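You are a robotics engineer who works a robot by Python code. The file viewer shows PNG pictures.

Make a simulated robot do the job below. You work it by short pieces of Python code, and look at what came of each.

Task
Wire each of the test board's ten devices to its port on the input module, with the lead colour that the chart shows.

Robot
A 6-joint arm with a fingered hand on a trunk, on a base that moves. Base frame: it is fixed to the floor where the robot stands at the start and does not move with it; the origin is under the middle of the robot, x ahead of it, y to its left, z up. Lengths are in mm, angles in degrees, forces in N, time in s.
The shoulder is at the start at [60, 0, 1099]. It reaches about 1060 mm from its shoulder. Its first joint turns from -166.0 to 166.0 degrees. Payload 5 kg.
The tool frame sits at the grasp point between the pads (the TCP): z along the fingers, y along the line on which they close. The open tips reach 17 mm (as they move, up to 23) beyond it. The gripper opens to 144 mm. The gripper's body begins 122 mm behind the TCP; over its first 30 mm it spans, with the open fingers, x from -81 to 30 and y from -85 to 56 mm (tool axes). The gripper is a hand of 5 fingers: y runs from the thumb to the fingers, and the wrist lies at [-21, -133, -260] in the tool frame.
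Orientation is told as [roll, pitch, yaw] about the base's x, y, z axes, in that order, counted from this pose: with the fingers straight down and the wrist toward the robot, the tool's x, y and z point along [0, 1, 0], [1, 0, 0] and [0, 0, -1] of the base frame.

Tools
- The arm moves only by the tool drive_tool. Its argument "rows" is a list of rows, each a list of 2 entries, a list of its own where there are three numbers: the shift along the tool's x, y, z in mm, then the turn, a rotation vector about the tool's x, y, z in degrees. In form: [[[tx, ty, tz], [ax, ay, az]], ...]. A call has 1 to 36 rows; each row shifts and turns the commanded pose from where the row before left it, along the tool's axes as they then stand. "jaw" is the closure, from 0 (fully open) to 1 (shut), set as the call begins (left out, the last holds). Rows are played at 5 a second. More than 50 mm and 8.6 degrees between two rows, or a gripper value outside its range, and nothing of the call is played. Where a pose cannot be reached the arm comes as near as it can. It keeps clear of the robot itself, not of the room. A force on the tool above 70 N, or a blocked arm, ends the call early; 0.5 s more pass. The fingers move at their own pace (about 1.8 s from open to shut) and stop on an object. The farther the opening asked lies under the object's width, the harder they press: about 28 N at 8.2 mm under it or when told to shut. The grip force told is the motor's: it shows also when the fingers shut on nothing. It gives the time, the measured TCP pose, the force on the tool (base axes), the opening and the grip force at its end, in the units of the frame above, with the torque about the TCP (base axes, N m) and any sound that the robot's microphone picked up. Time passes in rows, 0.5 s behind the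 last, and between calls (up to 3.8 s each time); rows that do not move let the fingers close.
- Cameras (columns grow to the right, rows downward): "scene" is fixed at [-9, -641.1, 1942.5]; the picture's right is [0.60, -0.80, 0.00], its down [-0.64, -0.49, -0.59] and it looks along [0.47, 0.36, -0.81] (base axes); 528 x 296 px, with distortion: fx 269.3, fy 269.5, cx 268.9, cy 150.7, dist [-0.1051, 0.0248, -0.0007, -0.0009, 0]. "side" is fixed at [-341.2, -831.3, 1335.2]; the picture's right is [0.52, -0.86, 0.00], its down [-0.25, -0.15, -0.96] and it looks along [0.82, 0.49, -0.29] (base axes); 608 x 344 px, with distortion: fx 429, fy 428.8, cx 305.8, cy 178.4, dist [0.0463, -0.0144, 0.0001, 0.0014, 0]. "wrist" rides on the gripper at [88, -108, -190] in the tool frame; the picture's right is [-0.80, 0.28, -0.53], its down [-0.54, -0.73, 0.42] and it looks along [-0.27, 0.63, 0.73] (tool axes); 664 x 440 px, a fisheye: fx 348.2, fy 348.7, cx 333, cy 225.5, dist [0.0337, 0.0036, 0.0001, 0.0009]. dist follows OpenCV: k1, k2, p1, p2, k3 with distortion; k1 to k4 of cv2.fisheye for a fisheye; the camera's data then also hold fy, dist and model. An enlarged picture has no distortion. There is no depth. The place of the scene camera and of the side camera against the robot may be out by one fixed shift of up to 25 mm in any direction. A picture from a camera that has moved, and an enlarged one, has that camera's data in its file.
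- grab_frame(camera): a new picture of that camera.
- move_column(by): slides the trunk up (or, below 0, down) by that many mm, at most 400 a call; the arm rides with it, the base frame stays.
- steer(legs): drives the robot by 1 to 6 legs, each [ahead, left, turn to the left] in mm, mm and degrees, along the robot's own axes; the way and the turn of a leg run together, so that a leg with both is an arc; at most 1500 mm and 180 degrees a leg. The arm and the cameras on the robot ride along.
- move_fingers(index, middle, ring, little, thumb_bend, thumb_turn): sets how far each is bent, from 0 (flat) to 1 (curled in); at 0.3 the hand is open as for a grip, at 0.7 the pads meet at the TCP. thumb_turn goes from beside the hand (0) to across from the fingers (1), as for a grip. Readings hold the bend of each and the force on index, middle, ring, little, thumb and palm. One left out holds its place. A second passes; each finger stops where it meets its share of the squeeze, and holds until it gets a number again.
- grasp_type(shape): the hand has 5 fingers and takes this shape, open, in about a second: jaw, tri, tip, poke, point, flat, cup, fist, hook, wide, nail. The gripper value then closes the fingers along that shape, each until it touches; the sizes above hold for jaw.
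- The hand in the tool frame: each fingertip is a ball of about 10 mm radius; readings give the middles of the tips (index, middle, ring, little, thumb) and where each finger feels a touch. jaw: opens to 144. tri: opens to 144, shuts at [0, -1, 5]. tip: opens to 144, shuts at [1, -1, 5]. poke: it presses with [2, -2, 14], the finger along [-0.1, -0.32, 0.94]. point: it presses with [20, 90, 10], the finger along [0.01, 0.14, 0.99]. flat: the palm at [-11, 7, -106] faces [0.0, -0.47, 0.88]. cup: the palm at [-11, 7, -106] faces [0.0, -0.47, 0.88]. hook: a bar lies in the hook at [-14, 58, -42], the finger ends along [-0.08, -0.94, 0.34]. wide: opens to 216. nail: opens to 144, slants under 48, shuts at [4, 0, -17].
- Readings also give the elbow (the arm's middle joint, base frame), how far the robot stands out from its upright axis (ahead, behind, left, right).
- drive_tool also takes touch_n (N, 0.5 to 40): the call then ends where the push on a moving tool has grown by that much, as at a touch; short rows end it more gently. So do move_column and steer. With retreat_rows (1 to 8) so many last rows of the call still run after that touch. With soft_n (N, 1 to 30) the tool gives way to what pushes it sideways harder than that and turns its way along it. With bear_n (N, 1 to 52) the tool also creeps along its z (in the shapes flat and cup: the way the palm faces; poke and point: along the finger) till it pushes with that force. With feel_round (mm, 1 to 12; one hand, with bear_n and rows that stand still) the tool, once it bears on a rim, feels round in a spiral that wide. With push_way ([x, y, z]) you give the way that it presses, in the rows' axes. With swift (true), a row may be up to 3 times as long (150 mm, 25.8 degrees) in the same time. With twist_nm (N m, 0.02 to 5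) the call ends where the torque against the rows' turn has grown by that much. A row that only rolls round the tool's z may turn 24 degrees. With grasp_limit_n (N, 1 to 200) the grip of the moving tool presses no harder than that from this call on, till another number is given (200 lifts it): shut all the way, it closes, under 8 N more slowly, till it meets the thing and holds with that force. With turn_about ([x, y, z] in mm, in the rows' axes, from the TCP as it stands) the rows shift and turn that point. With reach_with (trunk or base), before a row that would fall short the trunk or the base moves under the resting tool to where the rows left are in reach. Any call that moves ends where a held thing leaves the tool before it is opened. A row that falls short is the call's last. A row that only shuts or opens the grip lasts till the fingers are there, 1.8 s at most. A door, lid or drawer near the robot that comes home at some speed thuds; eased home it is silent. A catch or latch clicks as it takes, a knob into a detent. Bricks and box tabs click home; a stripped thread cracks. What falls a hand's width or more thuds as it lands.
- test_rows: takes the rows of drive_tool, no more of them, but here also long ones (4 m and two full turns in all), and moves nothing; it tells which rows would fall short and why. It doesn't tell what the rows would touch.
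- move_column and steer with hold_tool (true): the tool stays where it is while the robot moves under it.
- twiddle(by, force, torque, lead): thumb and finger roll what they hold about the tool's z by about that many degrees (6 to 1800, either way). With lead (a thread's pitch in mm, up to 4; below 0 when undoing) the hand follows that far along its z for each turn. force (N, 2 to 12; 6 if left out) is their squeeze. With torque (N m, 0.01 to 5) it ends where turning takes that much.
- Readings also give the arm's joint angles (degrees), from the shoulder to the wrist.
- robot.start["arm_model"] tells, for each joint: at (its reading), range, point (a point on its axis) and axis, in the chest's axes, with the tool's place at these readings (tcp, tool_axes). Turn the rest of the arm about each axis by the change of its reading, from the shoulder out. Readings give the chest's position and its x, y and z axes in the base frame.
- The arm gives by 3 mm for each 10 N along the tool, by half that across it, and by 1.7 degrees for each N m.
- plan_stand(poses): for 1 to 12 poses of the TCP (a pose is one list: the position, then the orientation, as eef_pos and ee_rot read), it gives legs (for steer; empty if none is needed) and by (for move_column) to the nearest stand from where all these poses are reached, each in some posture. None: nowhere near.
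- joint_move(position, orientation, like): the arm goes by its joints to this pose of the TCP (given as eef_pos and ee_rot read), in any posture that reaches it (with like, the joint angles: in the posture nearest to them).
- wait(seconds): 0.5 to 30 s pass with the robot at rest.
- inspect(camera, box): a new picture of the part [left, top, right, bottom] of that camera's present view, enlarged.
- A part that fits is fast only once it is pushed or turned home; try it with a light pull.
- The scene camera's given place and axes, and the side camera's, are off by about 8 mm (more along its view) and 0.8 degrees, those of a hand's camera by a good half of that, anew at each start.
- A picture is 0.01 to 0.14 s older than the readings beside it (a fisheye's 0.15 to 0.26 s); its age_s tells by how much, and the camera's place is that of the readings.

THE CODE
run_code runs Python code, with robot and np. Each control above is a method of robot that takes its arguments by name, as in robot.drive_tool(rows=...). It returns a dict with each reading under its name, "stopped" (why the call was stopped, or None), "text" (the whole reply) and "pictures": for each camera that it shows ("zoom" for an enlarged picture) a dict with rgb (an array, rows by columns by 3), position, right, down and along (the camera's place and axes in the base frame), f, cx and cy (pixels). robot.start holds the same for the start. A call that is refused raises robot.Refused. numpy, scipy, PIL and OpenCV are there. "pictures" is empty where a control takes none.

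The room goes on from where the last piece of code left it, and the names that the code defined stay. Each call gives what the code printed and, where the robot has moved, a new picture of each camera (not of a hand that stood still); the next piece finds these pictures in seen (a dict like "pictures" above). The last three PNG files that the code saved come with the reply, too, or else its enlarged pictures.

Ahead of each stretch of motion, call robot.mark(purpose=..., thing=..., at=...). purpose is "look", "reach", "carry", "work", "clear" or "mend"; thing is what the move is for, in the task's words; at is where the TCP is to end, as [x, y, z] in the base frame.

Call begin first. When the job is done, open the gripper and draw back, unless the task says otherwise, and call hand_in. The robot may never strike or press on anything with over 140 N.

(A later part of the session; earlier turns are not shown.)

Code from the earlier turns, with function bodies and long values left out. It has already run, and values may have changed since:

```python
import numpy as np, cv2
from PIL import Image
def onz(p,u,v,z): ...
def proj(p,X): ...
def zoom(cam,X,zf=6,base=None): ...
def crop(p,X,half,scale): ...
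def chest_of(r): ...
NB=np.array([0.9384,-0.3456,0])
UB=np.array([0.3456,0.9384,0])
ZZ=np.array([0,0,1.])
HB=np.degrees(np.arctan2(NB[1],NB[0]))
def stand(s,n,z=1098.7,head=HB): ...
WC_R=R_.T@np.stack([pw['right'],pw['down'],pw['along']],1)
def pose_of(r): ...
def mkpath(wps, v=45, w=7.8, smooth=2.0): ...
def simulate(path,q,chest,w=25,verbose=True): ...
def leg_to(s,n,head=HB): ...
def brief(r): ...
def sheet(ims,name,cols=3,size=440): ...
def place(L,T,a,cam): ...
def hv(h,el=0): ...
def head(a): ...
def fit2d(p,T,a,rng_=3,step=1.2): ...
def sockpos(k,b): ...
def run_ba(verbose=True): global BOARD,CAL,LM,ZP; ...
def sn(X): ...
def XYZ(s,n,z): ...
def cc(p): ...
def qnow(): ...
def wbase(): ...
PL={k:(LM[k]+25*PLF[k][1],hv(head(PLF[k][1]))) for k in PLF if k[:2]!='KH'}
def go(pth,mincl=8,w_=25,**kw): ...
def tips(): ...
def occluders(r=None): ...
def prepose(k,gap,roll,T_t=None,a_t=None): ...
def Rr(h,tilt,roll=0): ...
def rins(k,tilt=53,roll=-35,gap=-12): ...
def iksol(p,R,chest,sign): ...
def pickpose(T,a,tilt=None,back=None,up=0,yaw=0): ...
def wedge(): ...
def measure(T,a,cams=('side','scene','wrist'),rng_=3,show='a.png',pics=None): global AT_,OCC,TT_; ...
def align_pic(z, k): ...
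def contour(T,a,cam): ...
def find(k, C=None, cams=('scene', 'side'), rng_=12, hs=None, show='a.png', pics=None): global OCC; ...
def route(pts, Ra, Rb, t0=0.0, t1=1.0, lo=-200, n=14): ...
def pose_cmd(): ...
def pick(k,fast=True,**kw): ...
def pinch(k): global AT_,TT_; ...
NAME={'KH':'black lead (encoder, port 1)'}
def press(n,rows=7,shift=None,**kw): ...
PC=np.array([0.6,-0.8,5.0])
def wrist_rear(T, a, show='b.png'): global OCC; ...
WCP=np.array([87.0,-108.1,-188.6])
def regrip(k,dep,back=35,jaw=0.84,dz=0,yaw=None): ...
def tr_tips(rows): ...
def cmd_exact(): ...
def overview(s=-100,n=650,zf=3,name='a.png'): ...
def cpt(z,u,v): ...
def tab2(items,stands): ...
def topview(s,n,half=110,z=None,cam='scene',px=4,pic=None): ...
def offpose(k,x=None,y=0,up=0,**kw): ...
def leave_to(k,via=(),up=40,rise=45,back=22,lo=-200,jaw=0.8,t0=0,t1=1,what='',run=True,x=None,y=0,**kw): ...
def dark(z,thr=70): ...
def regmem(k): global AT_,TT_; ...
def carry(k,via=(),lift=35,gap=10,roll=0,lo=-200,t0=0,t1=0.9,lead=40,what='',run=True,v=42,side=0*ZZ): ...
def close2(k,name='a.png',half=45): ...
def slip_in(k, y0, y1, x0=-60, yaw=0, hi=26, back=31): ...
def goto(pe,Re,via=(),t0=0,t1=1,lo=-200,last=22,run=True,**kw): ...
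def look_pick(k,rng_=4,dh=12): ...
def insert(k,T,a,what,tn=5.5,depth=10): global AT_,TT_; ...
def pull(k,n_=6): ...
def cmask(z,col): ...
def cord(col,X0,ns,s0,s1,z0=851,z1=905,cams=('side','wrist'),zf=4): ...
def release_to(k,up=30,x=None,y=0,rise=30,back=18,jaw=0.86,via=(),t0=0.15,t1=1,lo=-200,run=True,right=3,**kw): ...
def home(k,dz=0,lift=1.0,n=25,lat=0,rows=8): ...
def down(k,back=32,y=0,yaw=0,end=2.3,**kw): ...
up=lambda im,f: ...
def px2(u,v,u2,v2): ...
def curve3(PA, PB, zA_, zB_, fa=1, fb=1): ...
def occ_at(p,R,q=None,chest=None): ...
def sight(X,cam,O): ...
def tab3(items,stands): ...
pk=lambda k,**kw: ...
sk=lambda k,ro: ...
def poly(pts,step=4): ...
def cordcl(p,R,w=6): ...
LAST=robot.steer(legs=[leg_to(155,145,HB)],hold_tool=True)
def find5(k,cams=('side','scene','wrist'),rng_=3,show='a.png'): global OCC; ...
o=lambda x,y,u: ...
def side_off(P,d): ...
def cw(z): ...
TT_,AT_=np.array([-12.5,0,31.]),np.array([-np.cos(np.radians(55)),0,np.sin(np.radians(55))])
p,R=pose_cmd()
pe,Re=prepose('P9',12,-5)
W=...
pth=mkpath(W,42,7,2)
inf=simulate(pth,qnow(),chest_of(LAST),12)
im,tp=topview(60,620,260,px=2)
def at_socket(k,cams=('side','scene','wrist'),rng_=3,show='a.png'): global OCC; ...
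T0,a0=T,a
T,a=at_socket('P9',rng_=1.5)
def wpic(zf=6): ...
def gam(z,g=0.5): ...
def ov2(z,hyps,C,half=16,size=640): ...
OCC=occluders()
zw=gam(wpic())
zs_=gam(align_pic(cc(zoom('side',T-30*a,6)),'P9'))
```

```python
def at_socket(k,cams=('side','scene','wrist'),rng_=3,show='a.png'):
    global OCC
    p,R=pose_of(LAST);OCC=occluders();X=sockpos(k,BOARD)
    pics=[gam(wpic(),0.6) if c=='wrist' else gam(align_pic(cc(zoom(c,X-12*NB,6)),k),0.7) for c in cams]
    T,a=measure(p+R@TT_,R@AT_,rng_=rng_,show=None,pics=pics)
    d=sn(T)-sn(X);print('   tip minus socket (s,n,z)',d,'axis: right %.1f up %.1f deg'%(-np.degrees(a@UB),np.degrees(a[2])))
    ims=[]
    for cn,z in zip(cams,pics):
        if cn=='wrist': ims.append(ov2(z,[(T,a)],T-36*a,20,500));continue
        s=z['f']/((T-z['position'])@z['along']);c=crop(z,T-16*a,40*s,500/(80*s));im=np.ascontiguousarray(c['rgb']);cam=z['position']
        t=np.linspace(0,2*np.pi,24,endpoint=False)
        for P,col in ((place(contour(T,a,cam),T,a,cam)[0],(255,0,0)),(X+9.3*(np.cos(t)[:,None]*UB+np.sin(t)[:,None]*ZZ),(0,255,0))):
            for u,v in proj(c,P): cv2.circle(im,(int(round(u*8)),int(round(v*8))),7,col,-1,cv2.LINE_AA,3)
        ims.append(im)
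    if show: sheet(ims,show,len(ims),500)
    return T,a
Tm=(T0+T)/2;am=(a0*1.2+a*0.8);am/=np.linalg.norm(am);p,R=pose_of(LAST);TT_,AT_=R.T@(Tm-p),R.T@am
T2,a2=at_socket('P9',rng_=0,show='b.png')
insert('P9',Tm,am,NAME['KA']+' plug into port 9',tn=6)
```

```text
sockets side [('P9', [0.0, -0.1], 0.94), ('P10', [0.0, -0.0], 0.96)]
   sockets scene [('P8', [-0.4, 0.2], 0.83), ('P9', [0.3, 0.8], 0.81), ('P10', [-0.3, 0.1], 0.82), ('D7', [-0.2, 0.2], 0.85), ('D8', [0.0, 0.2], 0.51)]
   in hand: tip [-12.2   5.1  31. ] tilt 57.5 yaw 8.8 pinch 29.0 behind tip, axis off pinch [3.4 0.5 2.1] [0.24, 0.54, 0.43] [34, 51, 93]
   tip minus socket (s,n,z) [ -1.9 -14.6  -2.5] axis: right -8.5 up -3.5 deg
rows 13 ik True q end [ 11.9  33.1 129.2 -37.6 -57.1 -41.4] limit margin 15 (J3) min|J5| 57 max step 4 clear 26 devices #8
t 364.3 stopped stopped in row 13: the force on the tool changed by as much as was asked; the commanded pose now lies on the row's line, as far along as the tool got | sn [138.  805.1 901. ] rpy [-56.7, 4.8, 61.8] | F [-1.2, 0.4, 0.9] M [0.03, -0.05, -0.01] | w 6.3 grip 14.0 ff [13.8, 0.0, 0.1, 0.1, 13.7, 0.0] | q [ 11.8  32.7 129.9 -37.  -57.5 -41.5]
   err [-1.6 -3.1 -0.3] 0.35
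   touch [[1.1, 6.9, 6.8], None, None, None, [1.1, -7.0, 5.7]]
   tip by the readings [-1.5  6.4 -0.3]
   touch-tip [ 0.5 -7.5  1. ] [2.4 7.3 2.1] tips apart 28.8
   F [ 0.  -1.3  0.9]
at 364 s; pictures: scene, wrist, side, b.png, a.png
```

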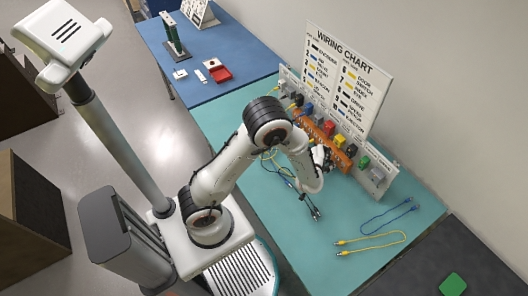

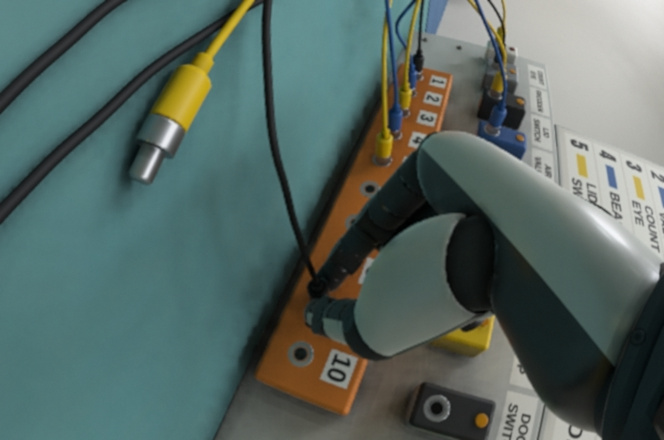

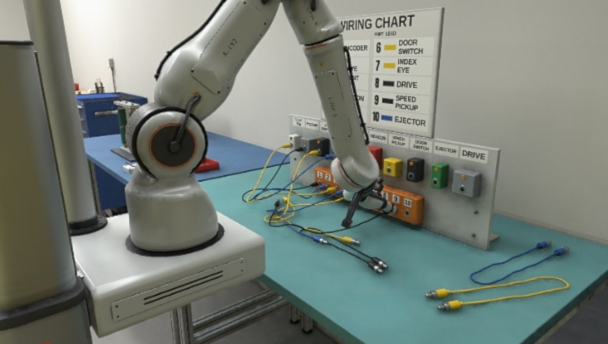

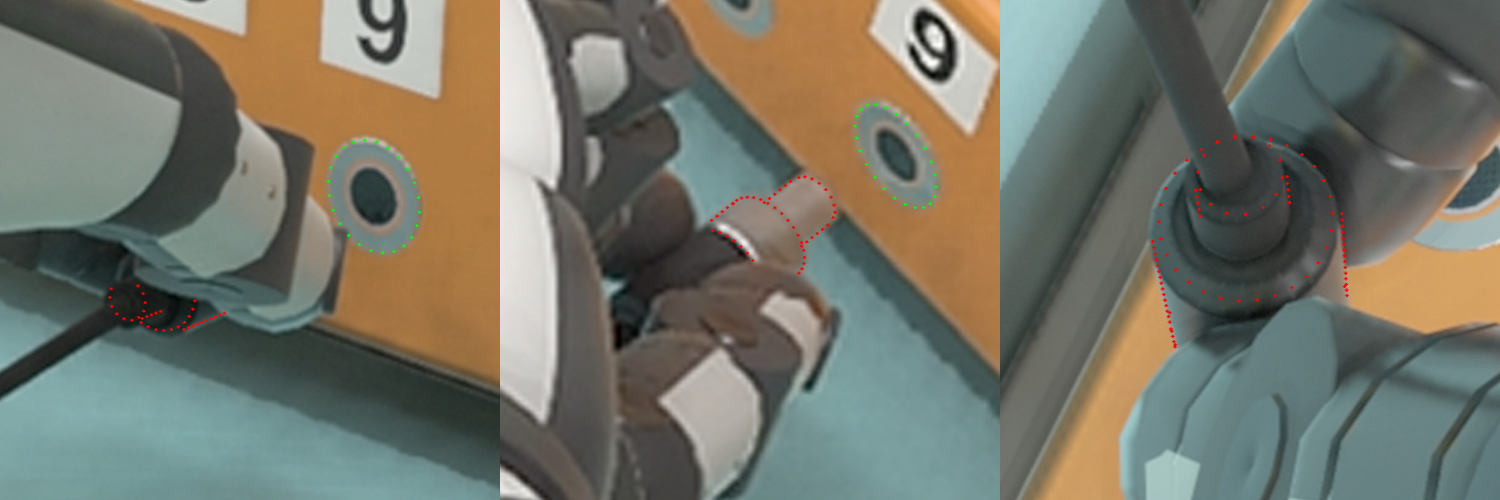

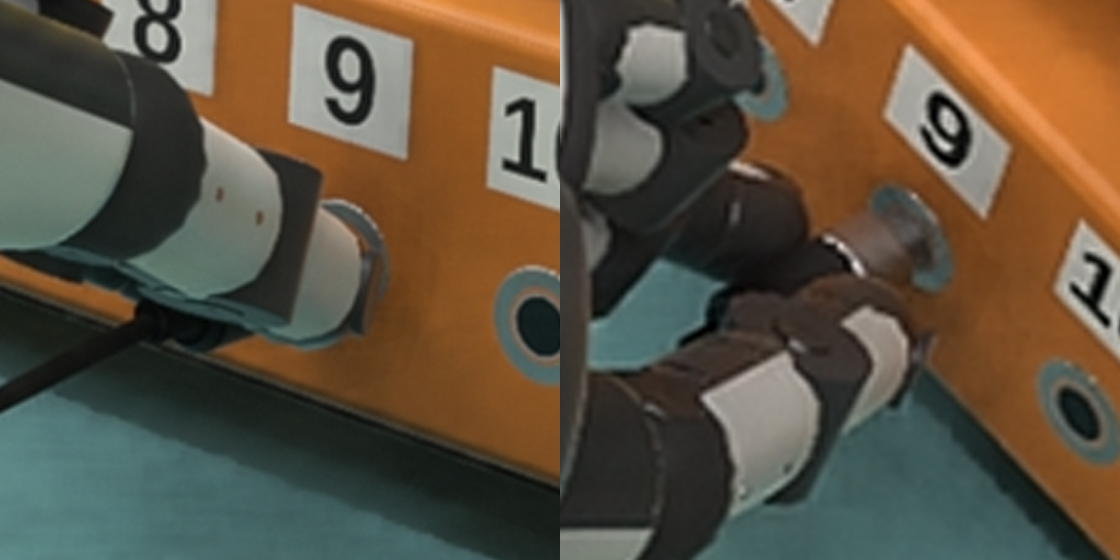

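```python
def wrist_rear(T,a,show='b.png'):
    # where the plug's rear half lies against the pinch (wrist camera, bias taken out)
    global OCC
    OCC=occluders();p,R=pose_of(LAST);z=gam(wpic(),0.6)
    T1,uv,s,x=fit2d(z,T,a,6,1.0);P=p+R@PC;c=T1+((P-T1)@a)*a;d=c-P
    print('   wrist: plug axis against pinch: right %.1f up %.1f (score %.2f; 0 is centred)'%(-d@UB,d[2],s))
    if show: Image.fromarray(ov2(z,[(T1,a)],P-4*a,32,560)).save(show)
    return d
T=regrip('P9',6,back=34,jaw=0.86,dz=-1.0);d=wrist_rear(T,NB);close2('P9')
```

```text
shift [ 0.9 -5.5 -4. ] yaw 8.431378778348147
rows 4 ik True q end [ 15.9  34.8 126.8 -50.3 -60.6 -36.8] limit margin 17 (J3) min|J5| 57 max step 5 clear 29 devices #8
t 366.3 stopped None | sn [138.3 799.4 898.4] rpy [-56.8, 5.0, 70.0] | F [0.4, 0.3, -0.1] M [-0.02, -0.01, -0.04] | w 19.5 grip 0.1 ff [0.0, 0.1, 0.0, 0.1, 0.0, 0.0] | q [ 15.8  34.6 127.  -49.8 -60.6 -37.2]
   err [-0.6 -0.3  1.4] 0.32
   tips [ 1.5 20.3  5.8] [ -0.1 -21.5   4.2] height [42.3 48.2]
   wrist: plug axis against pinch: right 0.3 up 0.6 (score 0.56; 0 is centred)
at 366 s; pictures: scene, wrist, side, b.png, a.png
```

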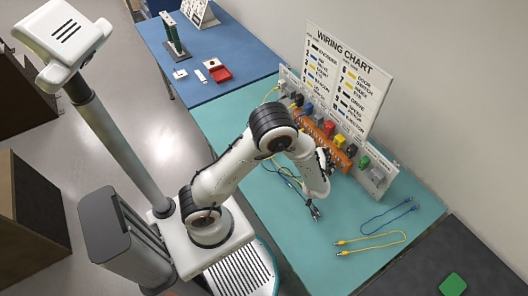

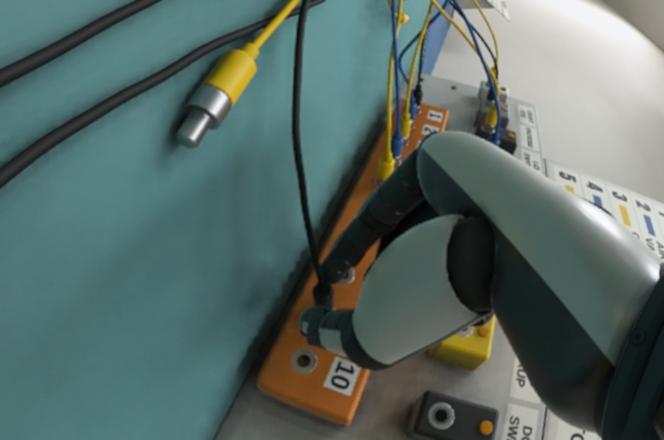

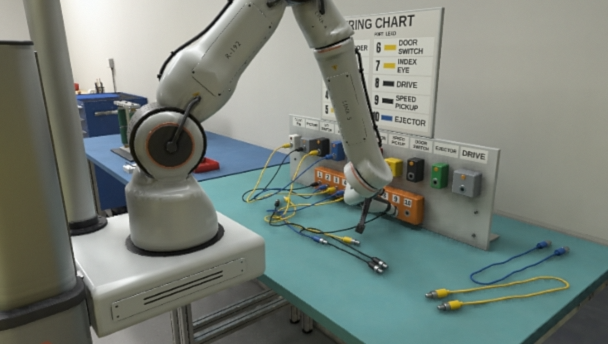

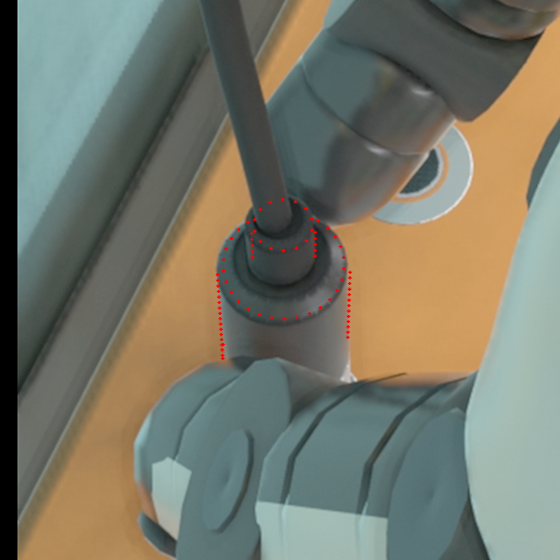

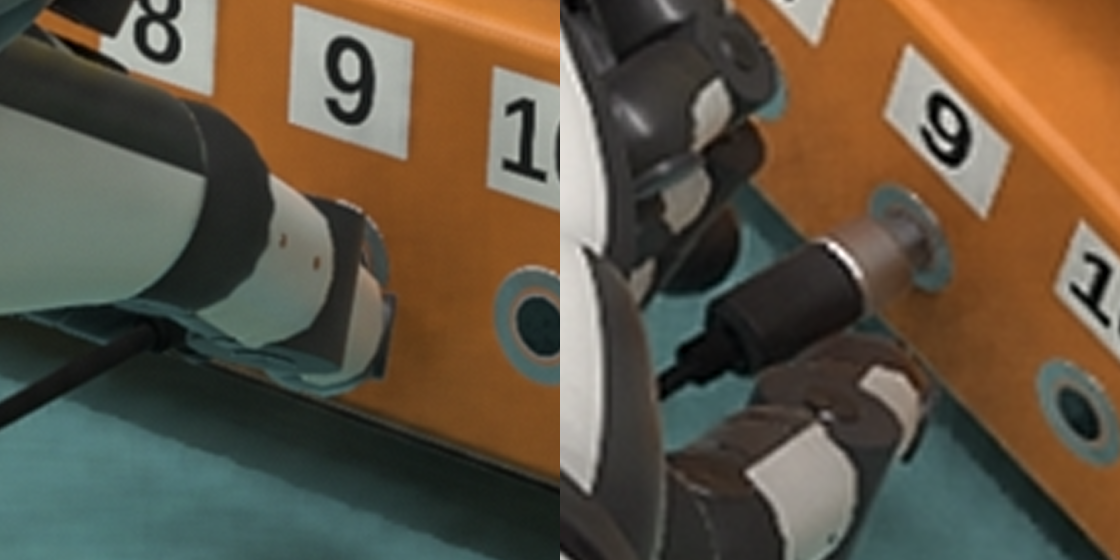

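```python
home('P9',lift=1.0,lat=0.5)
```

```text
t 367.8 stopped None | sn [138.4 799.6 898.3] rpy [-56.8, 5.0, 70.0] | F [0.5, -1.7, 1.0] M [0.0, 0.02, 0.02] | w 8.3 grip 28.0 ff [25.7, 0.1, 0.1, 0.0, 26.0, 0.0] | q [ 15.8  34.6 126.9 -49.8 -60.6 -37.2]
   touch [[0.9, 5.9, 6.5], None, None, None, [0.0, -9.0, 5.4]]
   touch-tip [ 0.2 -7.1  0.7] [1.3 7.5 1.4] tips apart 29.6
   F [1.4 1.  1. ]
t 369.6 stopped None | sn [137.  807.  897.6] rpy [-56.3, 4.9, 70.2] | F [-24.1, 7.0, 2.2] M [-0.02, 0.09, -0.03] | w 9.0 grip 28.0 ff [29.2, 0.0, 0.1, 0.0, 32.5, 0.1] | q [ 15.4  35.2 125.1 -51.2 -59.4 -35.4]
    heard snap
   touch [[1.9, 6.0, 6.0], None, None, None, [1.2, -8.7, 3.7]]
   touch-tip [ 1.2 -7.   0.2] [ 0.1  7.2 -0.1] tips apart 29.0
   F [  1.6 -25.    2.2] advance [-1.4  7.4 -0.7] heard snap
t 371.1 stopped None | sn [138.5 805.6 898.5] rpy [-56.7, 4.7, 70.3] | F [3.7, -0.5, 0.2] M [0.03, -0.03, 0.03] | w 8.2 grip 28.4 ff [26.4, 0.0, 0.1, 0.0, 25.1, 0.0] | q [ 15.8  34.9 125.9 -50.7 -60.4 -36.1]
   touch [[0.9, 6.9, 6.1], None, None, None, [0.9, -7.4, 4.5]]
   pull [-0.8  3.7  0.2] moved [ 1.5 -1.4  0.9] HOLDS
at 371 s; pictures: scene, wrist, side, a.png
```

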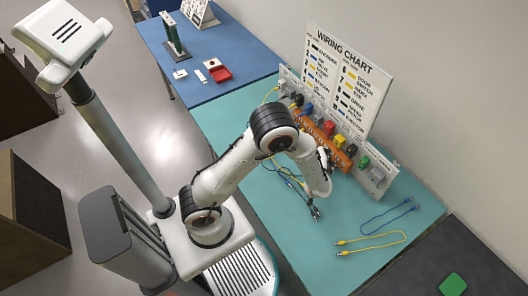

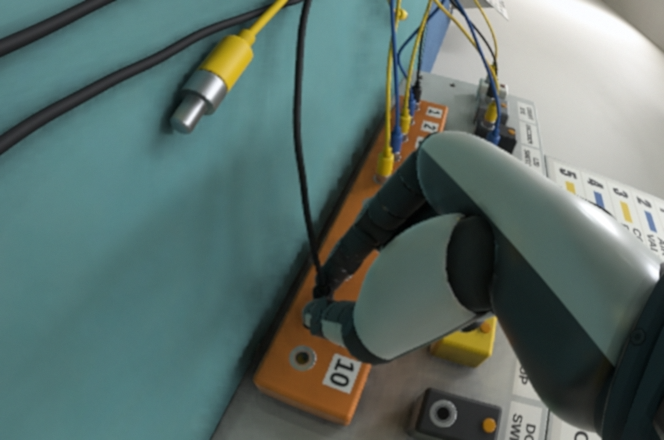

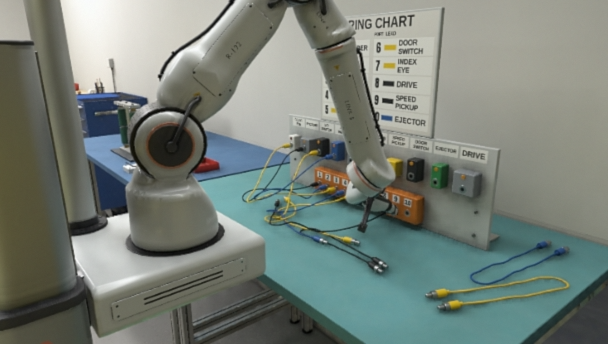

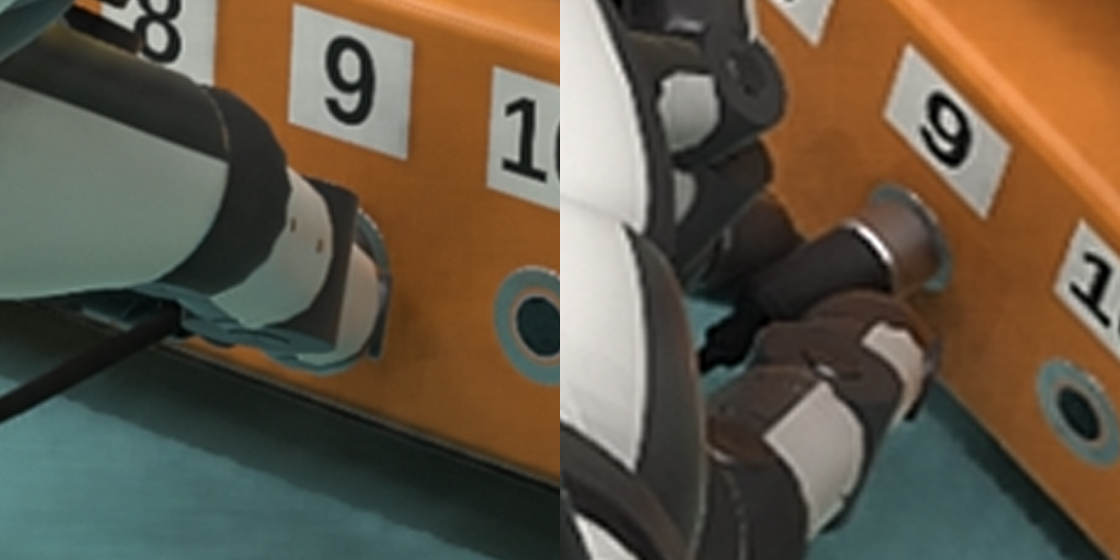

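```python
del PL['KAa']
z=zoom('side',XYZ(-20,660,865),5);z2=zoom('side',XYZ(190,620,865),5);z3=zoom('scene',XYZ(130,600,860),4);z4=zoom('wrist',XYZ(0,740,865),3.5,wbase())
sheet([z['rgb'],z2['rgb'],z3['rgb'],z4['rgb'][:380]],'a.png',2,800)
```

```text
at 371 s; pictures: a.png
```

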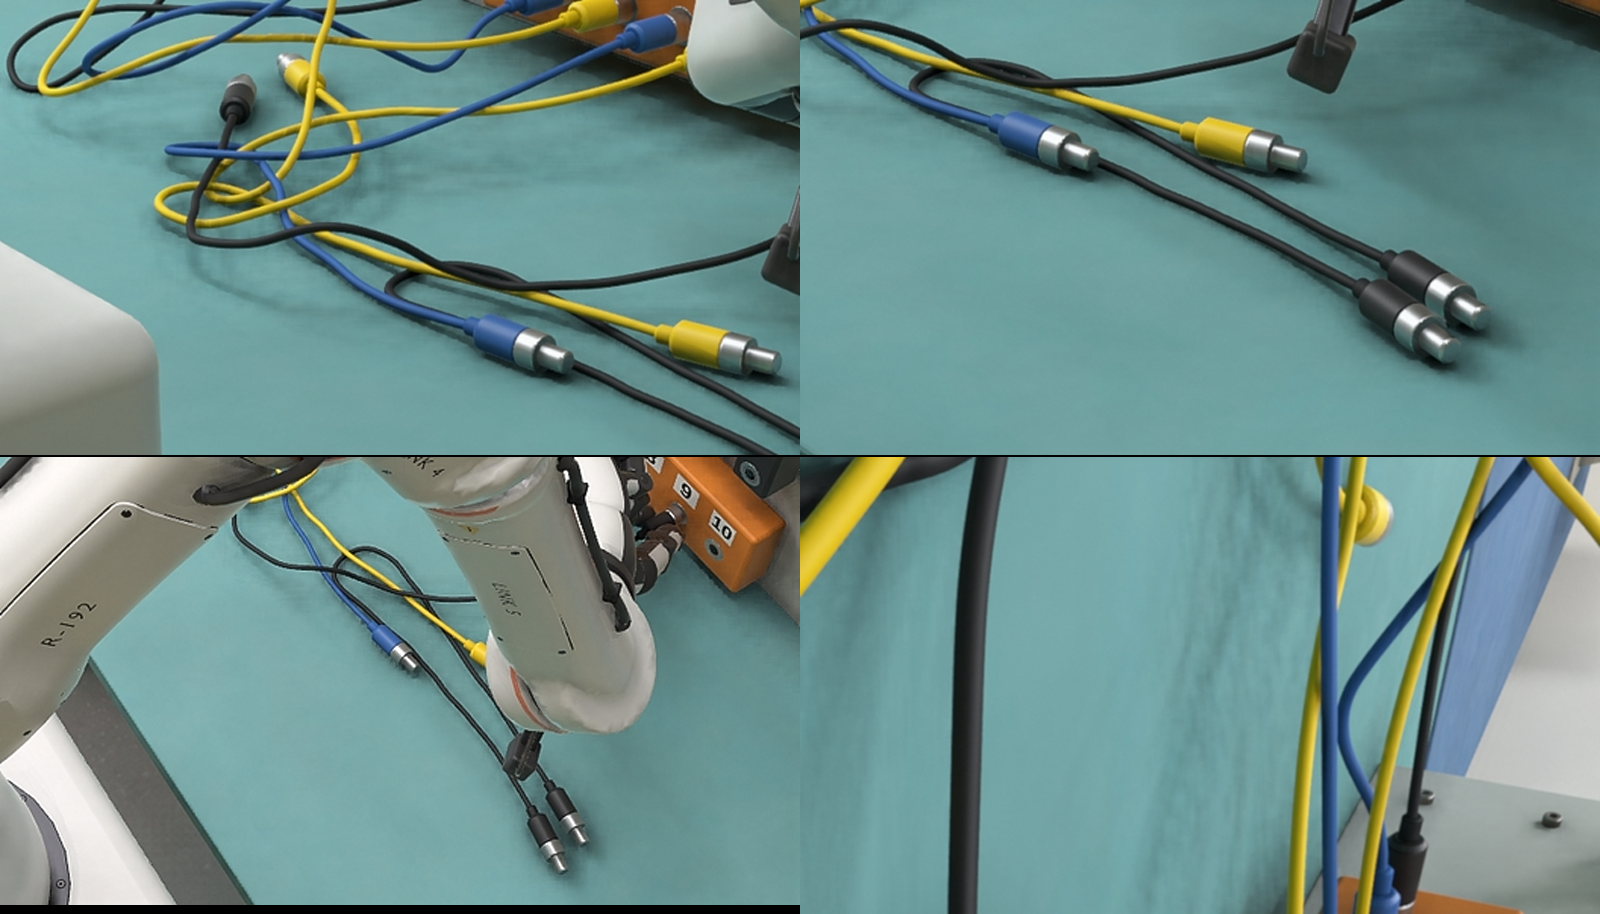

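```python
zc=cc(z);f_=zc['rgb'].shape[1]/800
for nm,(u,v) in dict(YXa=(295,72),KAb=(237,97),BMb=(515,342),YXb=(712,346)).items(): print(nm,sn(onz(zc,u*f_,v*f_,ZP)))
ims=[]
ims+=find('YXa',C=onz(zc,295*f_,72*f_,ZP),cams=('side','wrist'),rng_=8,hs=np.arange(40,130,8),show=None)
ims+=find('KAb',C=onz(zc,237*f_,97*f_,ZP),cams=('side',),rng_=8,hs=np.arange(10,80,6),show=None)
ims+=find('YXb',C=onz(zc,712*f_,346*f_,ZP),cams=('side','wrist'),rng_=6,hs=np.arange(-100,-60,5),show=None)
ims+=find('BMb',C=onz(zc,515*f_,342*f_,ZP),rng_=6,hs=np.arange(-110,-70,5),show=None)
sheet(ims,'a.png',4,380)
z6=zoom('side',XYZ(-110,650,865),6);Image.fromarray(up(z6['rgb'],2.3)).save('b.png')
```

```text
YXa [-213.5  715.7  857.4]
KAb [-202.5  672.6  857.4]
BMb [ 96.7 592.1 857.4]
YXb [148.7 647.5 857.4]
  YXa tip [-230.5  719.4  857.4] heading 74.2 score 0.59
  KAb tip [-219.9  688.9  857.4] heading 48.8 score 0.49
  YXb tip [179.5 652.5 857.4] heading -72.7 score 0.51
  BMb tip [124.  595.5 857.4] heading -82.5 score 0.51
at 371 s; pictures: a.png, b.png
```

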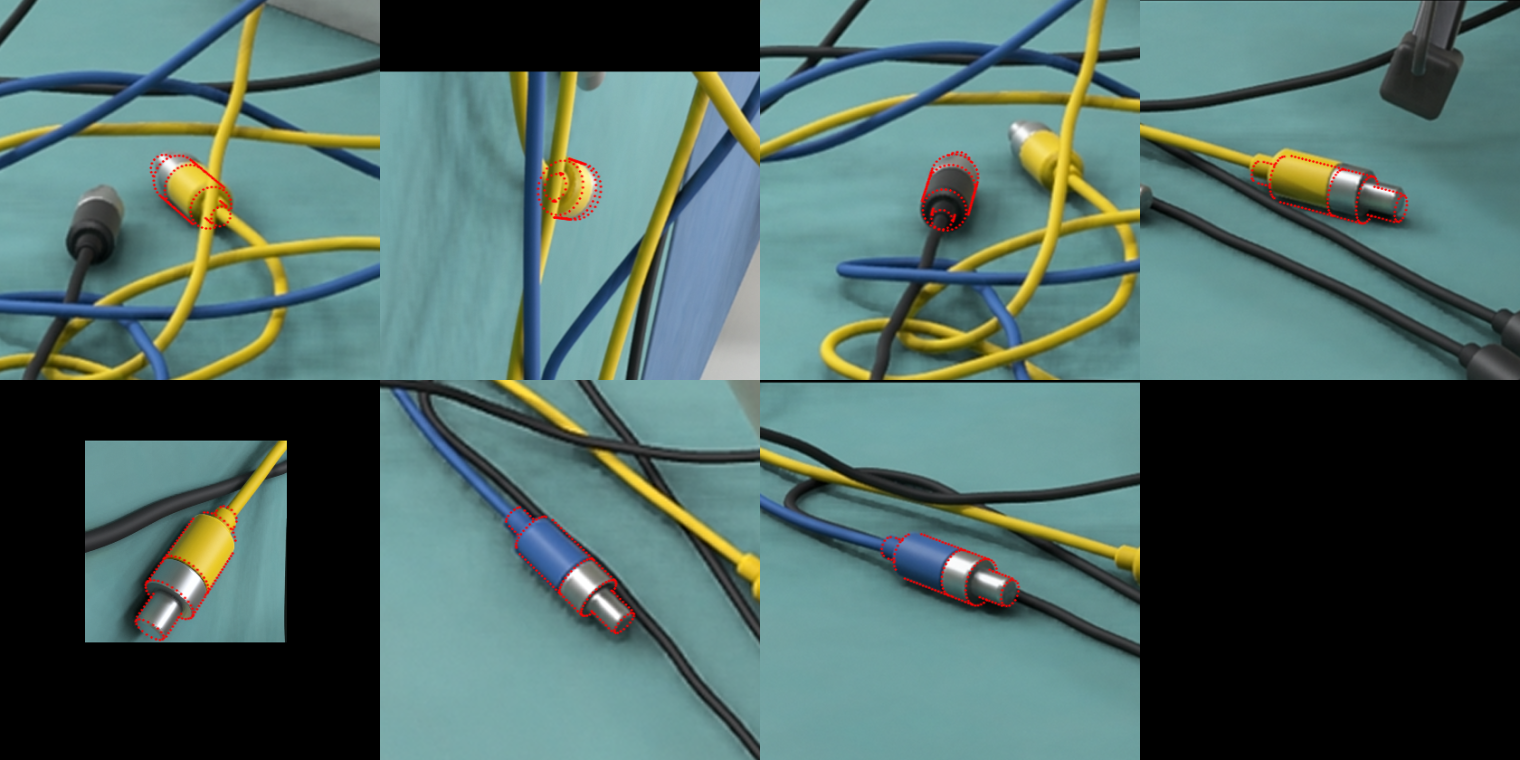

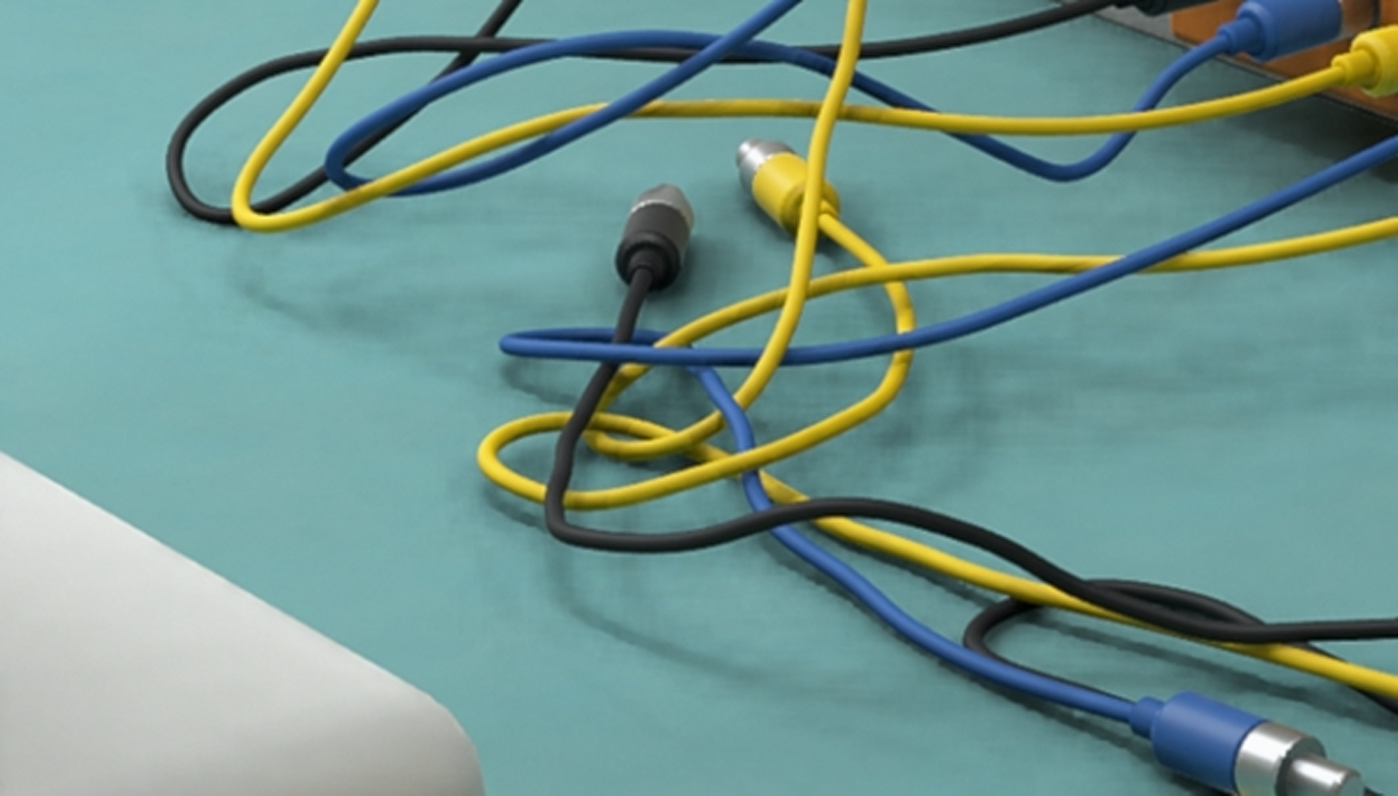

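```python
find('KBa',C=XYZ(280,594,ZP),rng_=10,hs=np.arange(-115,-80,5),show=None);find('KBb',C=XYZ(272,618,ZP),rng_=8,hs=np.arange(-115,-80,5),show='b.png')
def trial(pth,st):
    chs=stand(st[0],st[1],1176,HB);q=iksol(*pth[0],chs,-1)
    if q is None: print(st,'none');return
    print(st,end=' ');simulate(pth,q,chs,12)
pg,Rg_=pickpose(*PL['YXb']);R2=Rr(HB-78,55,0)
pth=mkpath([(pg,Rg_),(pg+15*ZZ,Rg_),(XYZ(300,670,905),R2),(XYZ(660,700,935),R2),(XYZ(450,720,990),Rr(HB-45,55,0)),(XYZ(150,730,960),Rr(HB-5,55,5)),rins('P7',55,5,10)])
for st in [(151,148),(151,80),(151,60),(220,80),(260,80),(260,110)]: trial(pth,st)
its=[pk('YXb'),pk('KBa'),pk('BMb'),pk('YRb',yaw=-10),pk('BRb'),sk('P6',10),sk('P8',5),sk('P10',10),sk('D5',0),sk('D10',-20)]
tab3(its,[(151,70,1177),(220,80,1177),(280,80,1177),(280,110,1177)])
```

```text
KBa tip [309.7 587.4 857.4] heading -101.4 score 0.40
  KBb tip [301.9 612.6 857.4] heading -98.6 score 0.40
(151, 148) rows 29 ik True q end [  8.4  35.9 129.5 -40.5 -68.  -30.8] limit margin 1 (J3) min|J5| 42 max step 9 clear 25 table #25
(151, 80) rows 29 ik True q end [  7.1  40.6 117.7 -44.8 -63.4 -25.1] limit margin 12 (J3) min|J5| 36 max step 9 clear 25 table #25
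(151, 60) rows 29 ik True q end [  6.8  42.1 114.1 -46.3 -62.1 -23.3] limit margin 15 (J3) min|J5| 34 max step 9 clear 25 table #25
(220, 80) rows 29 ik True q end [ -1.7  40.3 118.3 -36.  -60.3 -28.7] limit margin 12 (J3) min|J5| 40 max step 8 clear 25 table #25
(260, 80) rows 29 ik True q end [ -6.9  40.6 117.8 -31.  -58.4 -30.5] limit margin 10 (J3) min|J5| 42 max step 8 clear 25 table #25
(260, 110) rows 29 ik True q end [ -7.4  38.4 123.1 -27.9 -60.9 -32.8] limit margin 5 (J3) min|J5| 45 max step 9 clear 25 table #25
(151, 70, 1177) YXb[131|78 -69 -55] c24 v233/275 KBa[127|99 -71 -58] c24 v253/291 BMb[126|105 -73 -59] c24 v230/230 YRb NONE BRb NONE P6[111|-41 -65 -20] c31 v43/35 P8[110|-51 -63 -19] c31 v44/44 P10[104|-59 -72 -10] c31 v41/17 D5[114|-49 -42 -19] c32 v38/95 D10[103|-92 -50 -8] c32 v20/117
(220, 80, 1177) YXb[127|90 -69 -59] c24 v206/217 KBa[124|111 -74 -60] c24 v217/251 BMb[120|116 -75 -63] c24 v192/174 YRb NONE BRb[36|-85 -70 24] c24 v88/13 P6[113|-32 -62 -24] c31 v33/34 P8[114|-42 -60 -24] c31 v31/43 P10[110|-51 -70 -15] c31 v24/17 D5[114|-40 -37 -25] c32 v37/94 D10[110|-87 -44 -13] c32 v19/116
(280, 80, 1177) YXb[120|100 -70 -64] c24 v181/171 KBa[119|120 -76 -62] c24 v186/203 BMb[111|124 -78 -67] c24 v164/132 YRb[40|-129 -165 -14]! c24 v41/220 BRb[52|-81 -64 13] c24 v87/16 P6[111|-25 -59 -26] c31 v29/33 P8[114|-35 -57 -27] c31 v26/42 P10[112|-44 -67 -19] c31 v10/17 D5[110|-33 -32 -30] c32 v37/92 D10[114|-82 -39 -16] c32 v19/115
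(280, 110, 1177) YXb[124|102 -71 -61] c24 v168/152 KBa[124|121 -77 -59] c24 v177/185 BMb[114|126 -79 -64] c24 v151/111 YRb[54|-145 -146 -28] c24 v55/246 BRb[62|-78 -64 7] c24 v79/18 P6[116|-22 -62 -28] c31 v17/34 P8[119|-32 -60 -30] c31 v14/43 P10[118|-42 -69 -22] c31 v-5/18 D5[115|-28 -34 -34] c32 v36/93 D10[119|-80 -40 -19] c32 v18/116
at 371 s; pictures: b.png
```

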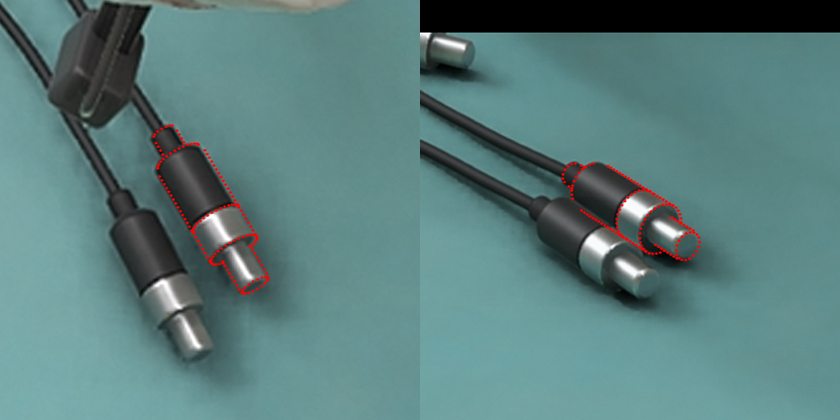

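```python
robot.mark(purpose='reach',thing=NAME['YX']+' plug',at=pickpose(*PL['YXb'])[0].round().tolist())
pg,Rg_=pickpose(*PL['YXb'],up=62);p,R=pose_cmd();p1=p+32*ZZ-16*NB;pm=pg+78*NB
go(mkpath([(p,R),(p+6*ZZ-2*NB,R,5),(p1,R,14)]+route([p1,pm+[0,0,5],pm],R,Rg_,0,1)[1:],45,8,2),jaw=0.85,w_=14)
LAST=robot.steer(legs=[leg_to(151,70,HB)]);brief(LAST);print(sn(chest_of(LAST)[0]))
look_pick('YXb',6)
im,tp=topview(20,640,290,px=2);Image.fromarray(im).save('b.png')
```

```text
rows 16 ik True q end [-25.9  28.2 135.3  81.8 -65.1 -64.8] limit margin 3 (J3) min|J5| 57 max step 14 clear 37 devices #8
t 375.2 stopped None | sn [144.2 717.6 924.4] rpy [-55.0, -1.5, -2.5] | F [-0.2, 0.4, -0.6] M [-0.01, 0.02, -0.01] | w 22.5 grip 0.0 ff [0.0, 0.0, 0.0, 0.1, 0.0, 0.0] | q [-25.7  28.3 135.2  81.6 -65.  -64.7]
   err [-0.6 -2.5  0. ] 0.06
t 376.6 stopped None | sn [149.8 643.  923.5] rpy [-55.1, -1.6, -2.7] | F [-0.3, 0.2, 0.4] M [-0.02, -0.01, 0.01] | w 22.5 grip 0.1 ff [0.1, 0.0, 0.0, 0.0, 0.1, 0.0] | q [-25.5  28.3 135.2  81.5 -65.  -64.6]
[ 150.8   71.7 1177. ]
  YXb tip [175.7 655.7 857.4] heading -71.1 score 0.59
   pinch centre: 24.5 behind the tip, 4.2 right of the axis, yaw -1.9
at 377 s; pictures: scene, wrist, side, a.png, b.png
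```

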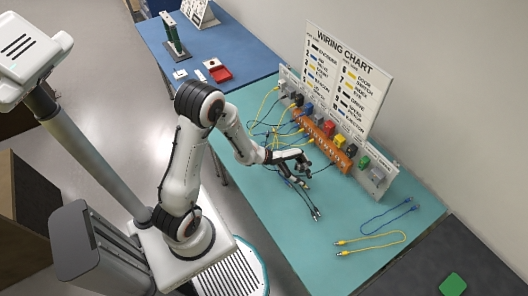

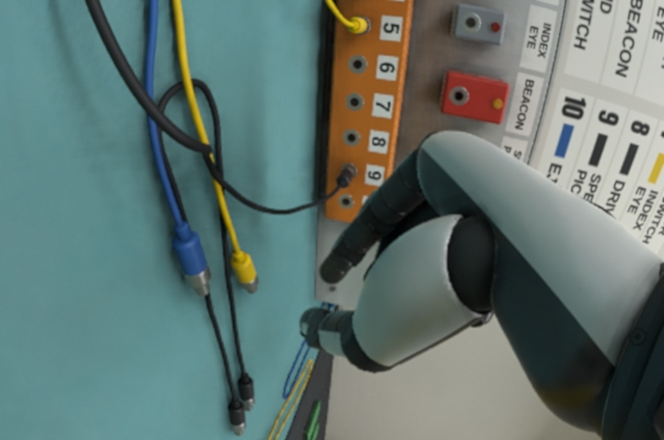

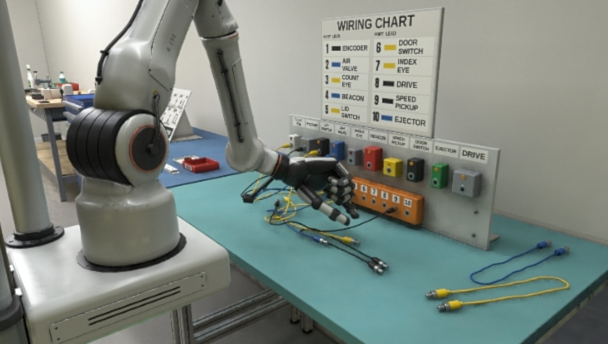

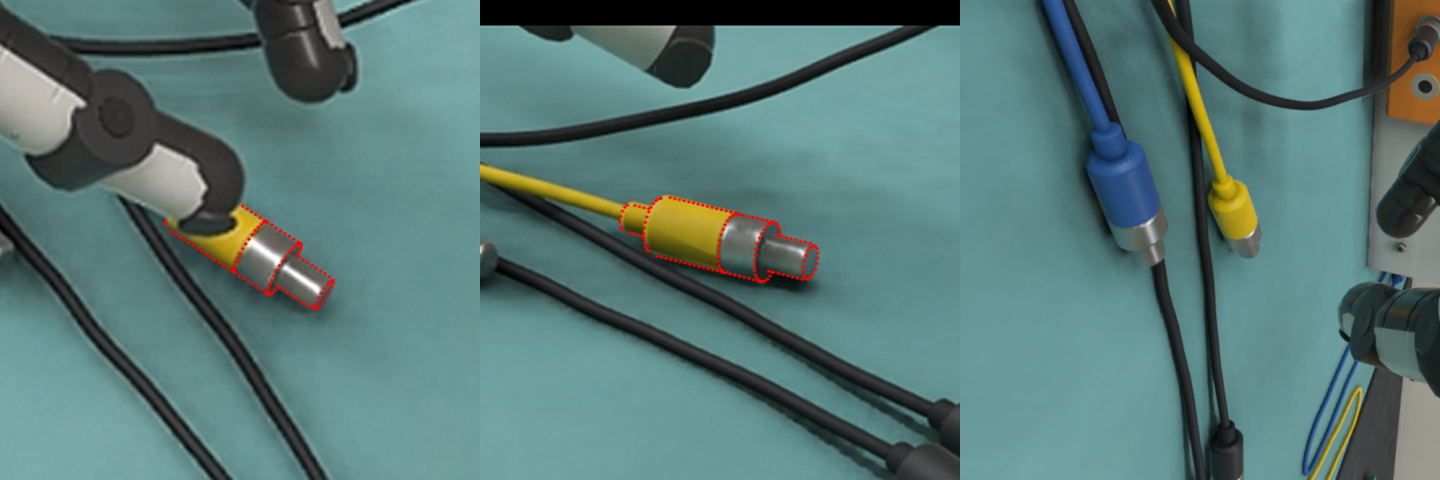

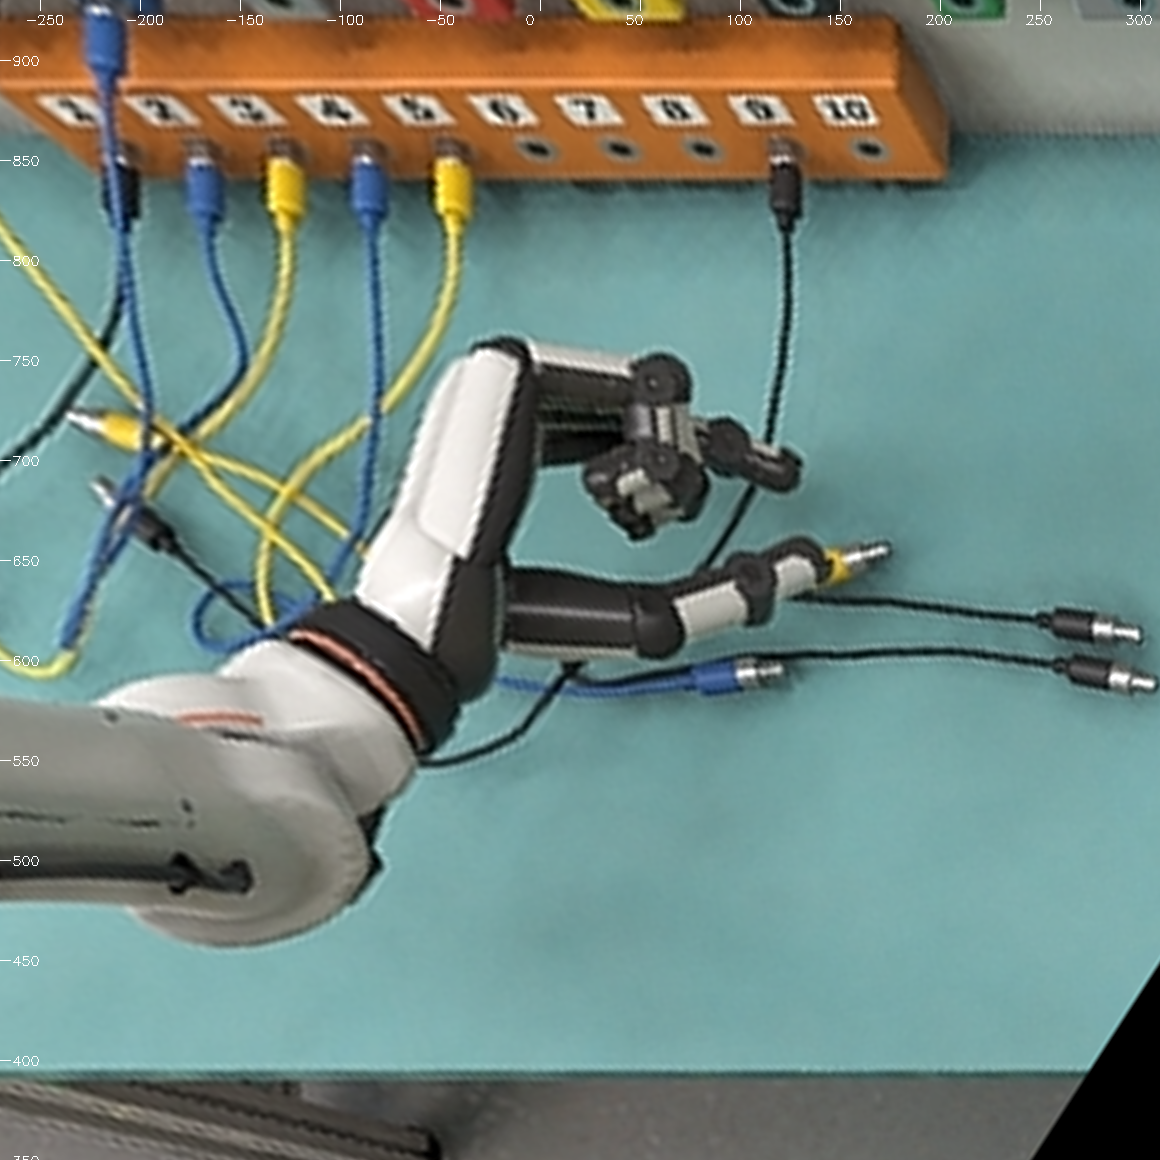

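```python
p,R=pose_cmd();o=lambda x,y,u,yw=0:offpose('YXb',x,y,u,yaw=yw)
go(mkpath([(p,R),o(-28,0,26)+(14,),o(-28,-1,8.3)+(7,),o(-29,-19,8,4)+(6,),o(-30,-15,3,5)+(3.5,)],45,8,1),touch_n=5,w_=14);tips()
T,a=PL['YXb'];PL['YXb']=(T-12*np.cross(a,ZZ),hv(head(a)+5));look_pick('YXb',6)
```

```text
rows 11 ik True q end [-23.7  38.6 133.1  68.9 -68.4 -54.2] limit margin 12 (J3) min|J5| 65 max step 2 clear 28 table #25
t 380.1 stopped None | sn [137.7 660.4 865.9] rpy [-54.9, -1.6, 4.0] | F [-0.9, 0.3, 1.2] M [0.0, 0.04, -0.02] | w 22.7 grip 0.1 ff [0.1, 0.0, 0.0, 0.1, 0.2, 0.1] | q [-23.8  38.5 133.   69.2 -68.4 -54.2]
   err [-0.8  1.5  0.5] 0.22
   tips [ 1.4 21.5  5.6] [ -0.9 -22.3   3.6] height [12.3 14.1]
  YXb tip [170.6 668.5 857.4] heading -62.7 score 0.53
   pinch centre: 28.8 behind the tip, -7.3 right of the axis, yaw -3.6
at 381 s; pictures: scene, wrist, side, a.png
```

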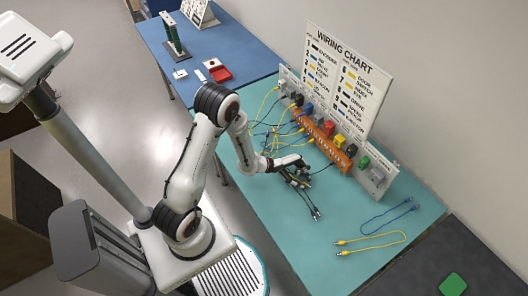

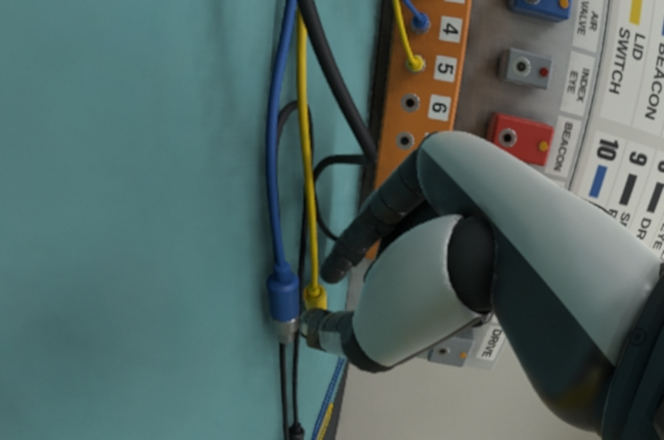

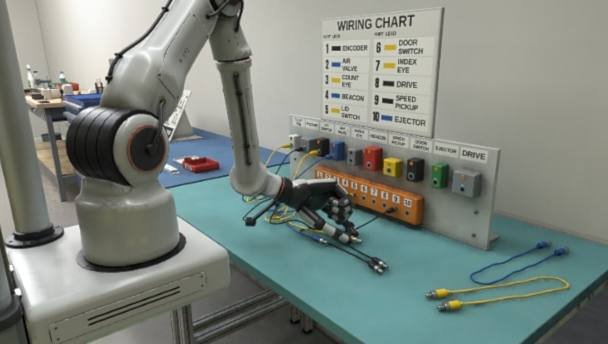

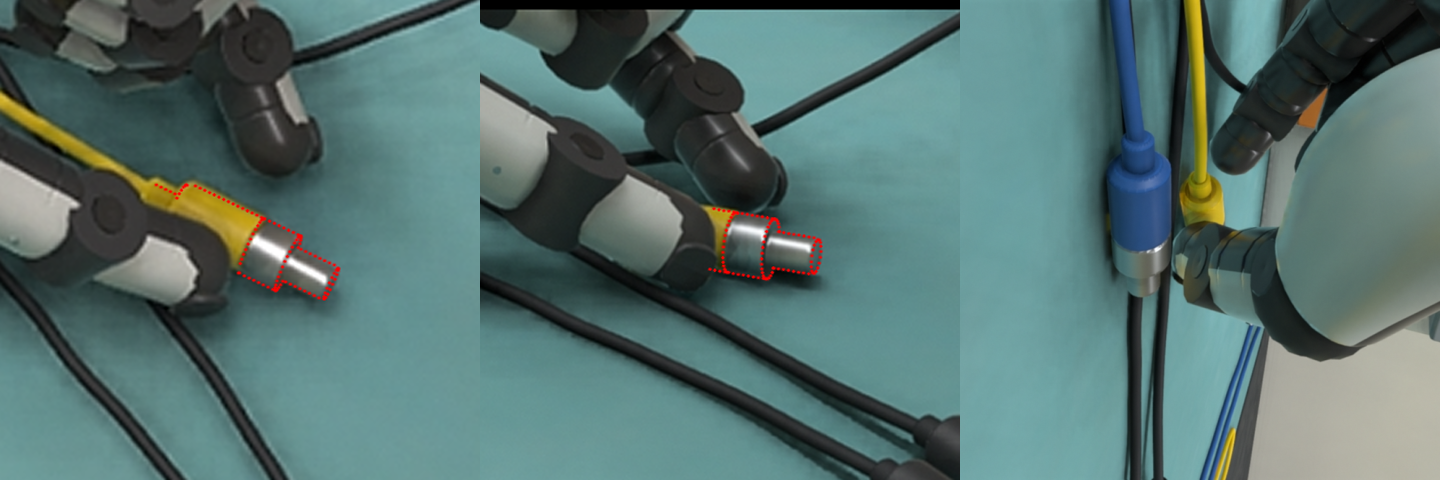

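```python
ok=pinch('YXb');print(ok);look_pick('YXb',4);regmem('YXb')
```

```text
t 383.5 stopped None | sn [137.5 659.1 865.2] rpy [-55.2, -1.8, 4.1] | F [-0.2, 0.3, 5.9] M [-0.01, -0.04, -0.01] | w 5.0 grip 5.2 ff [8.0, 0.1, 0.0, 0.0, 7.0, 0.0] | q [-23.9  38.9 132.8  69.4 -68.8 -53.9]
   touch [[2.3, 6.0, 9.2], None, None, None, [2.5, -8.4, 6.2]]
   tips [ 1.9 12.9  7.5] [ -1.7 -17.    4.7] height [ 9.9 13.5]
   touch-tip [ 0.4 -6.9  1.7] [4.2 8.6 1.5] tips apart 30.2
True
  YXb tip [170.1 672.8 857.4] heading -62.5 score 0.51
   pinch centre: 31.0 behind the tip, -2.1 right of the axis, yaw -3.6
   in hand [-13.7  -0.8  33.5] [-0.6  0.1  0.8]
at 384 s; pictures: scene, wrist, side, a.png
```

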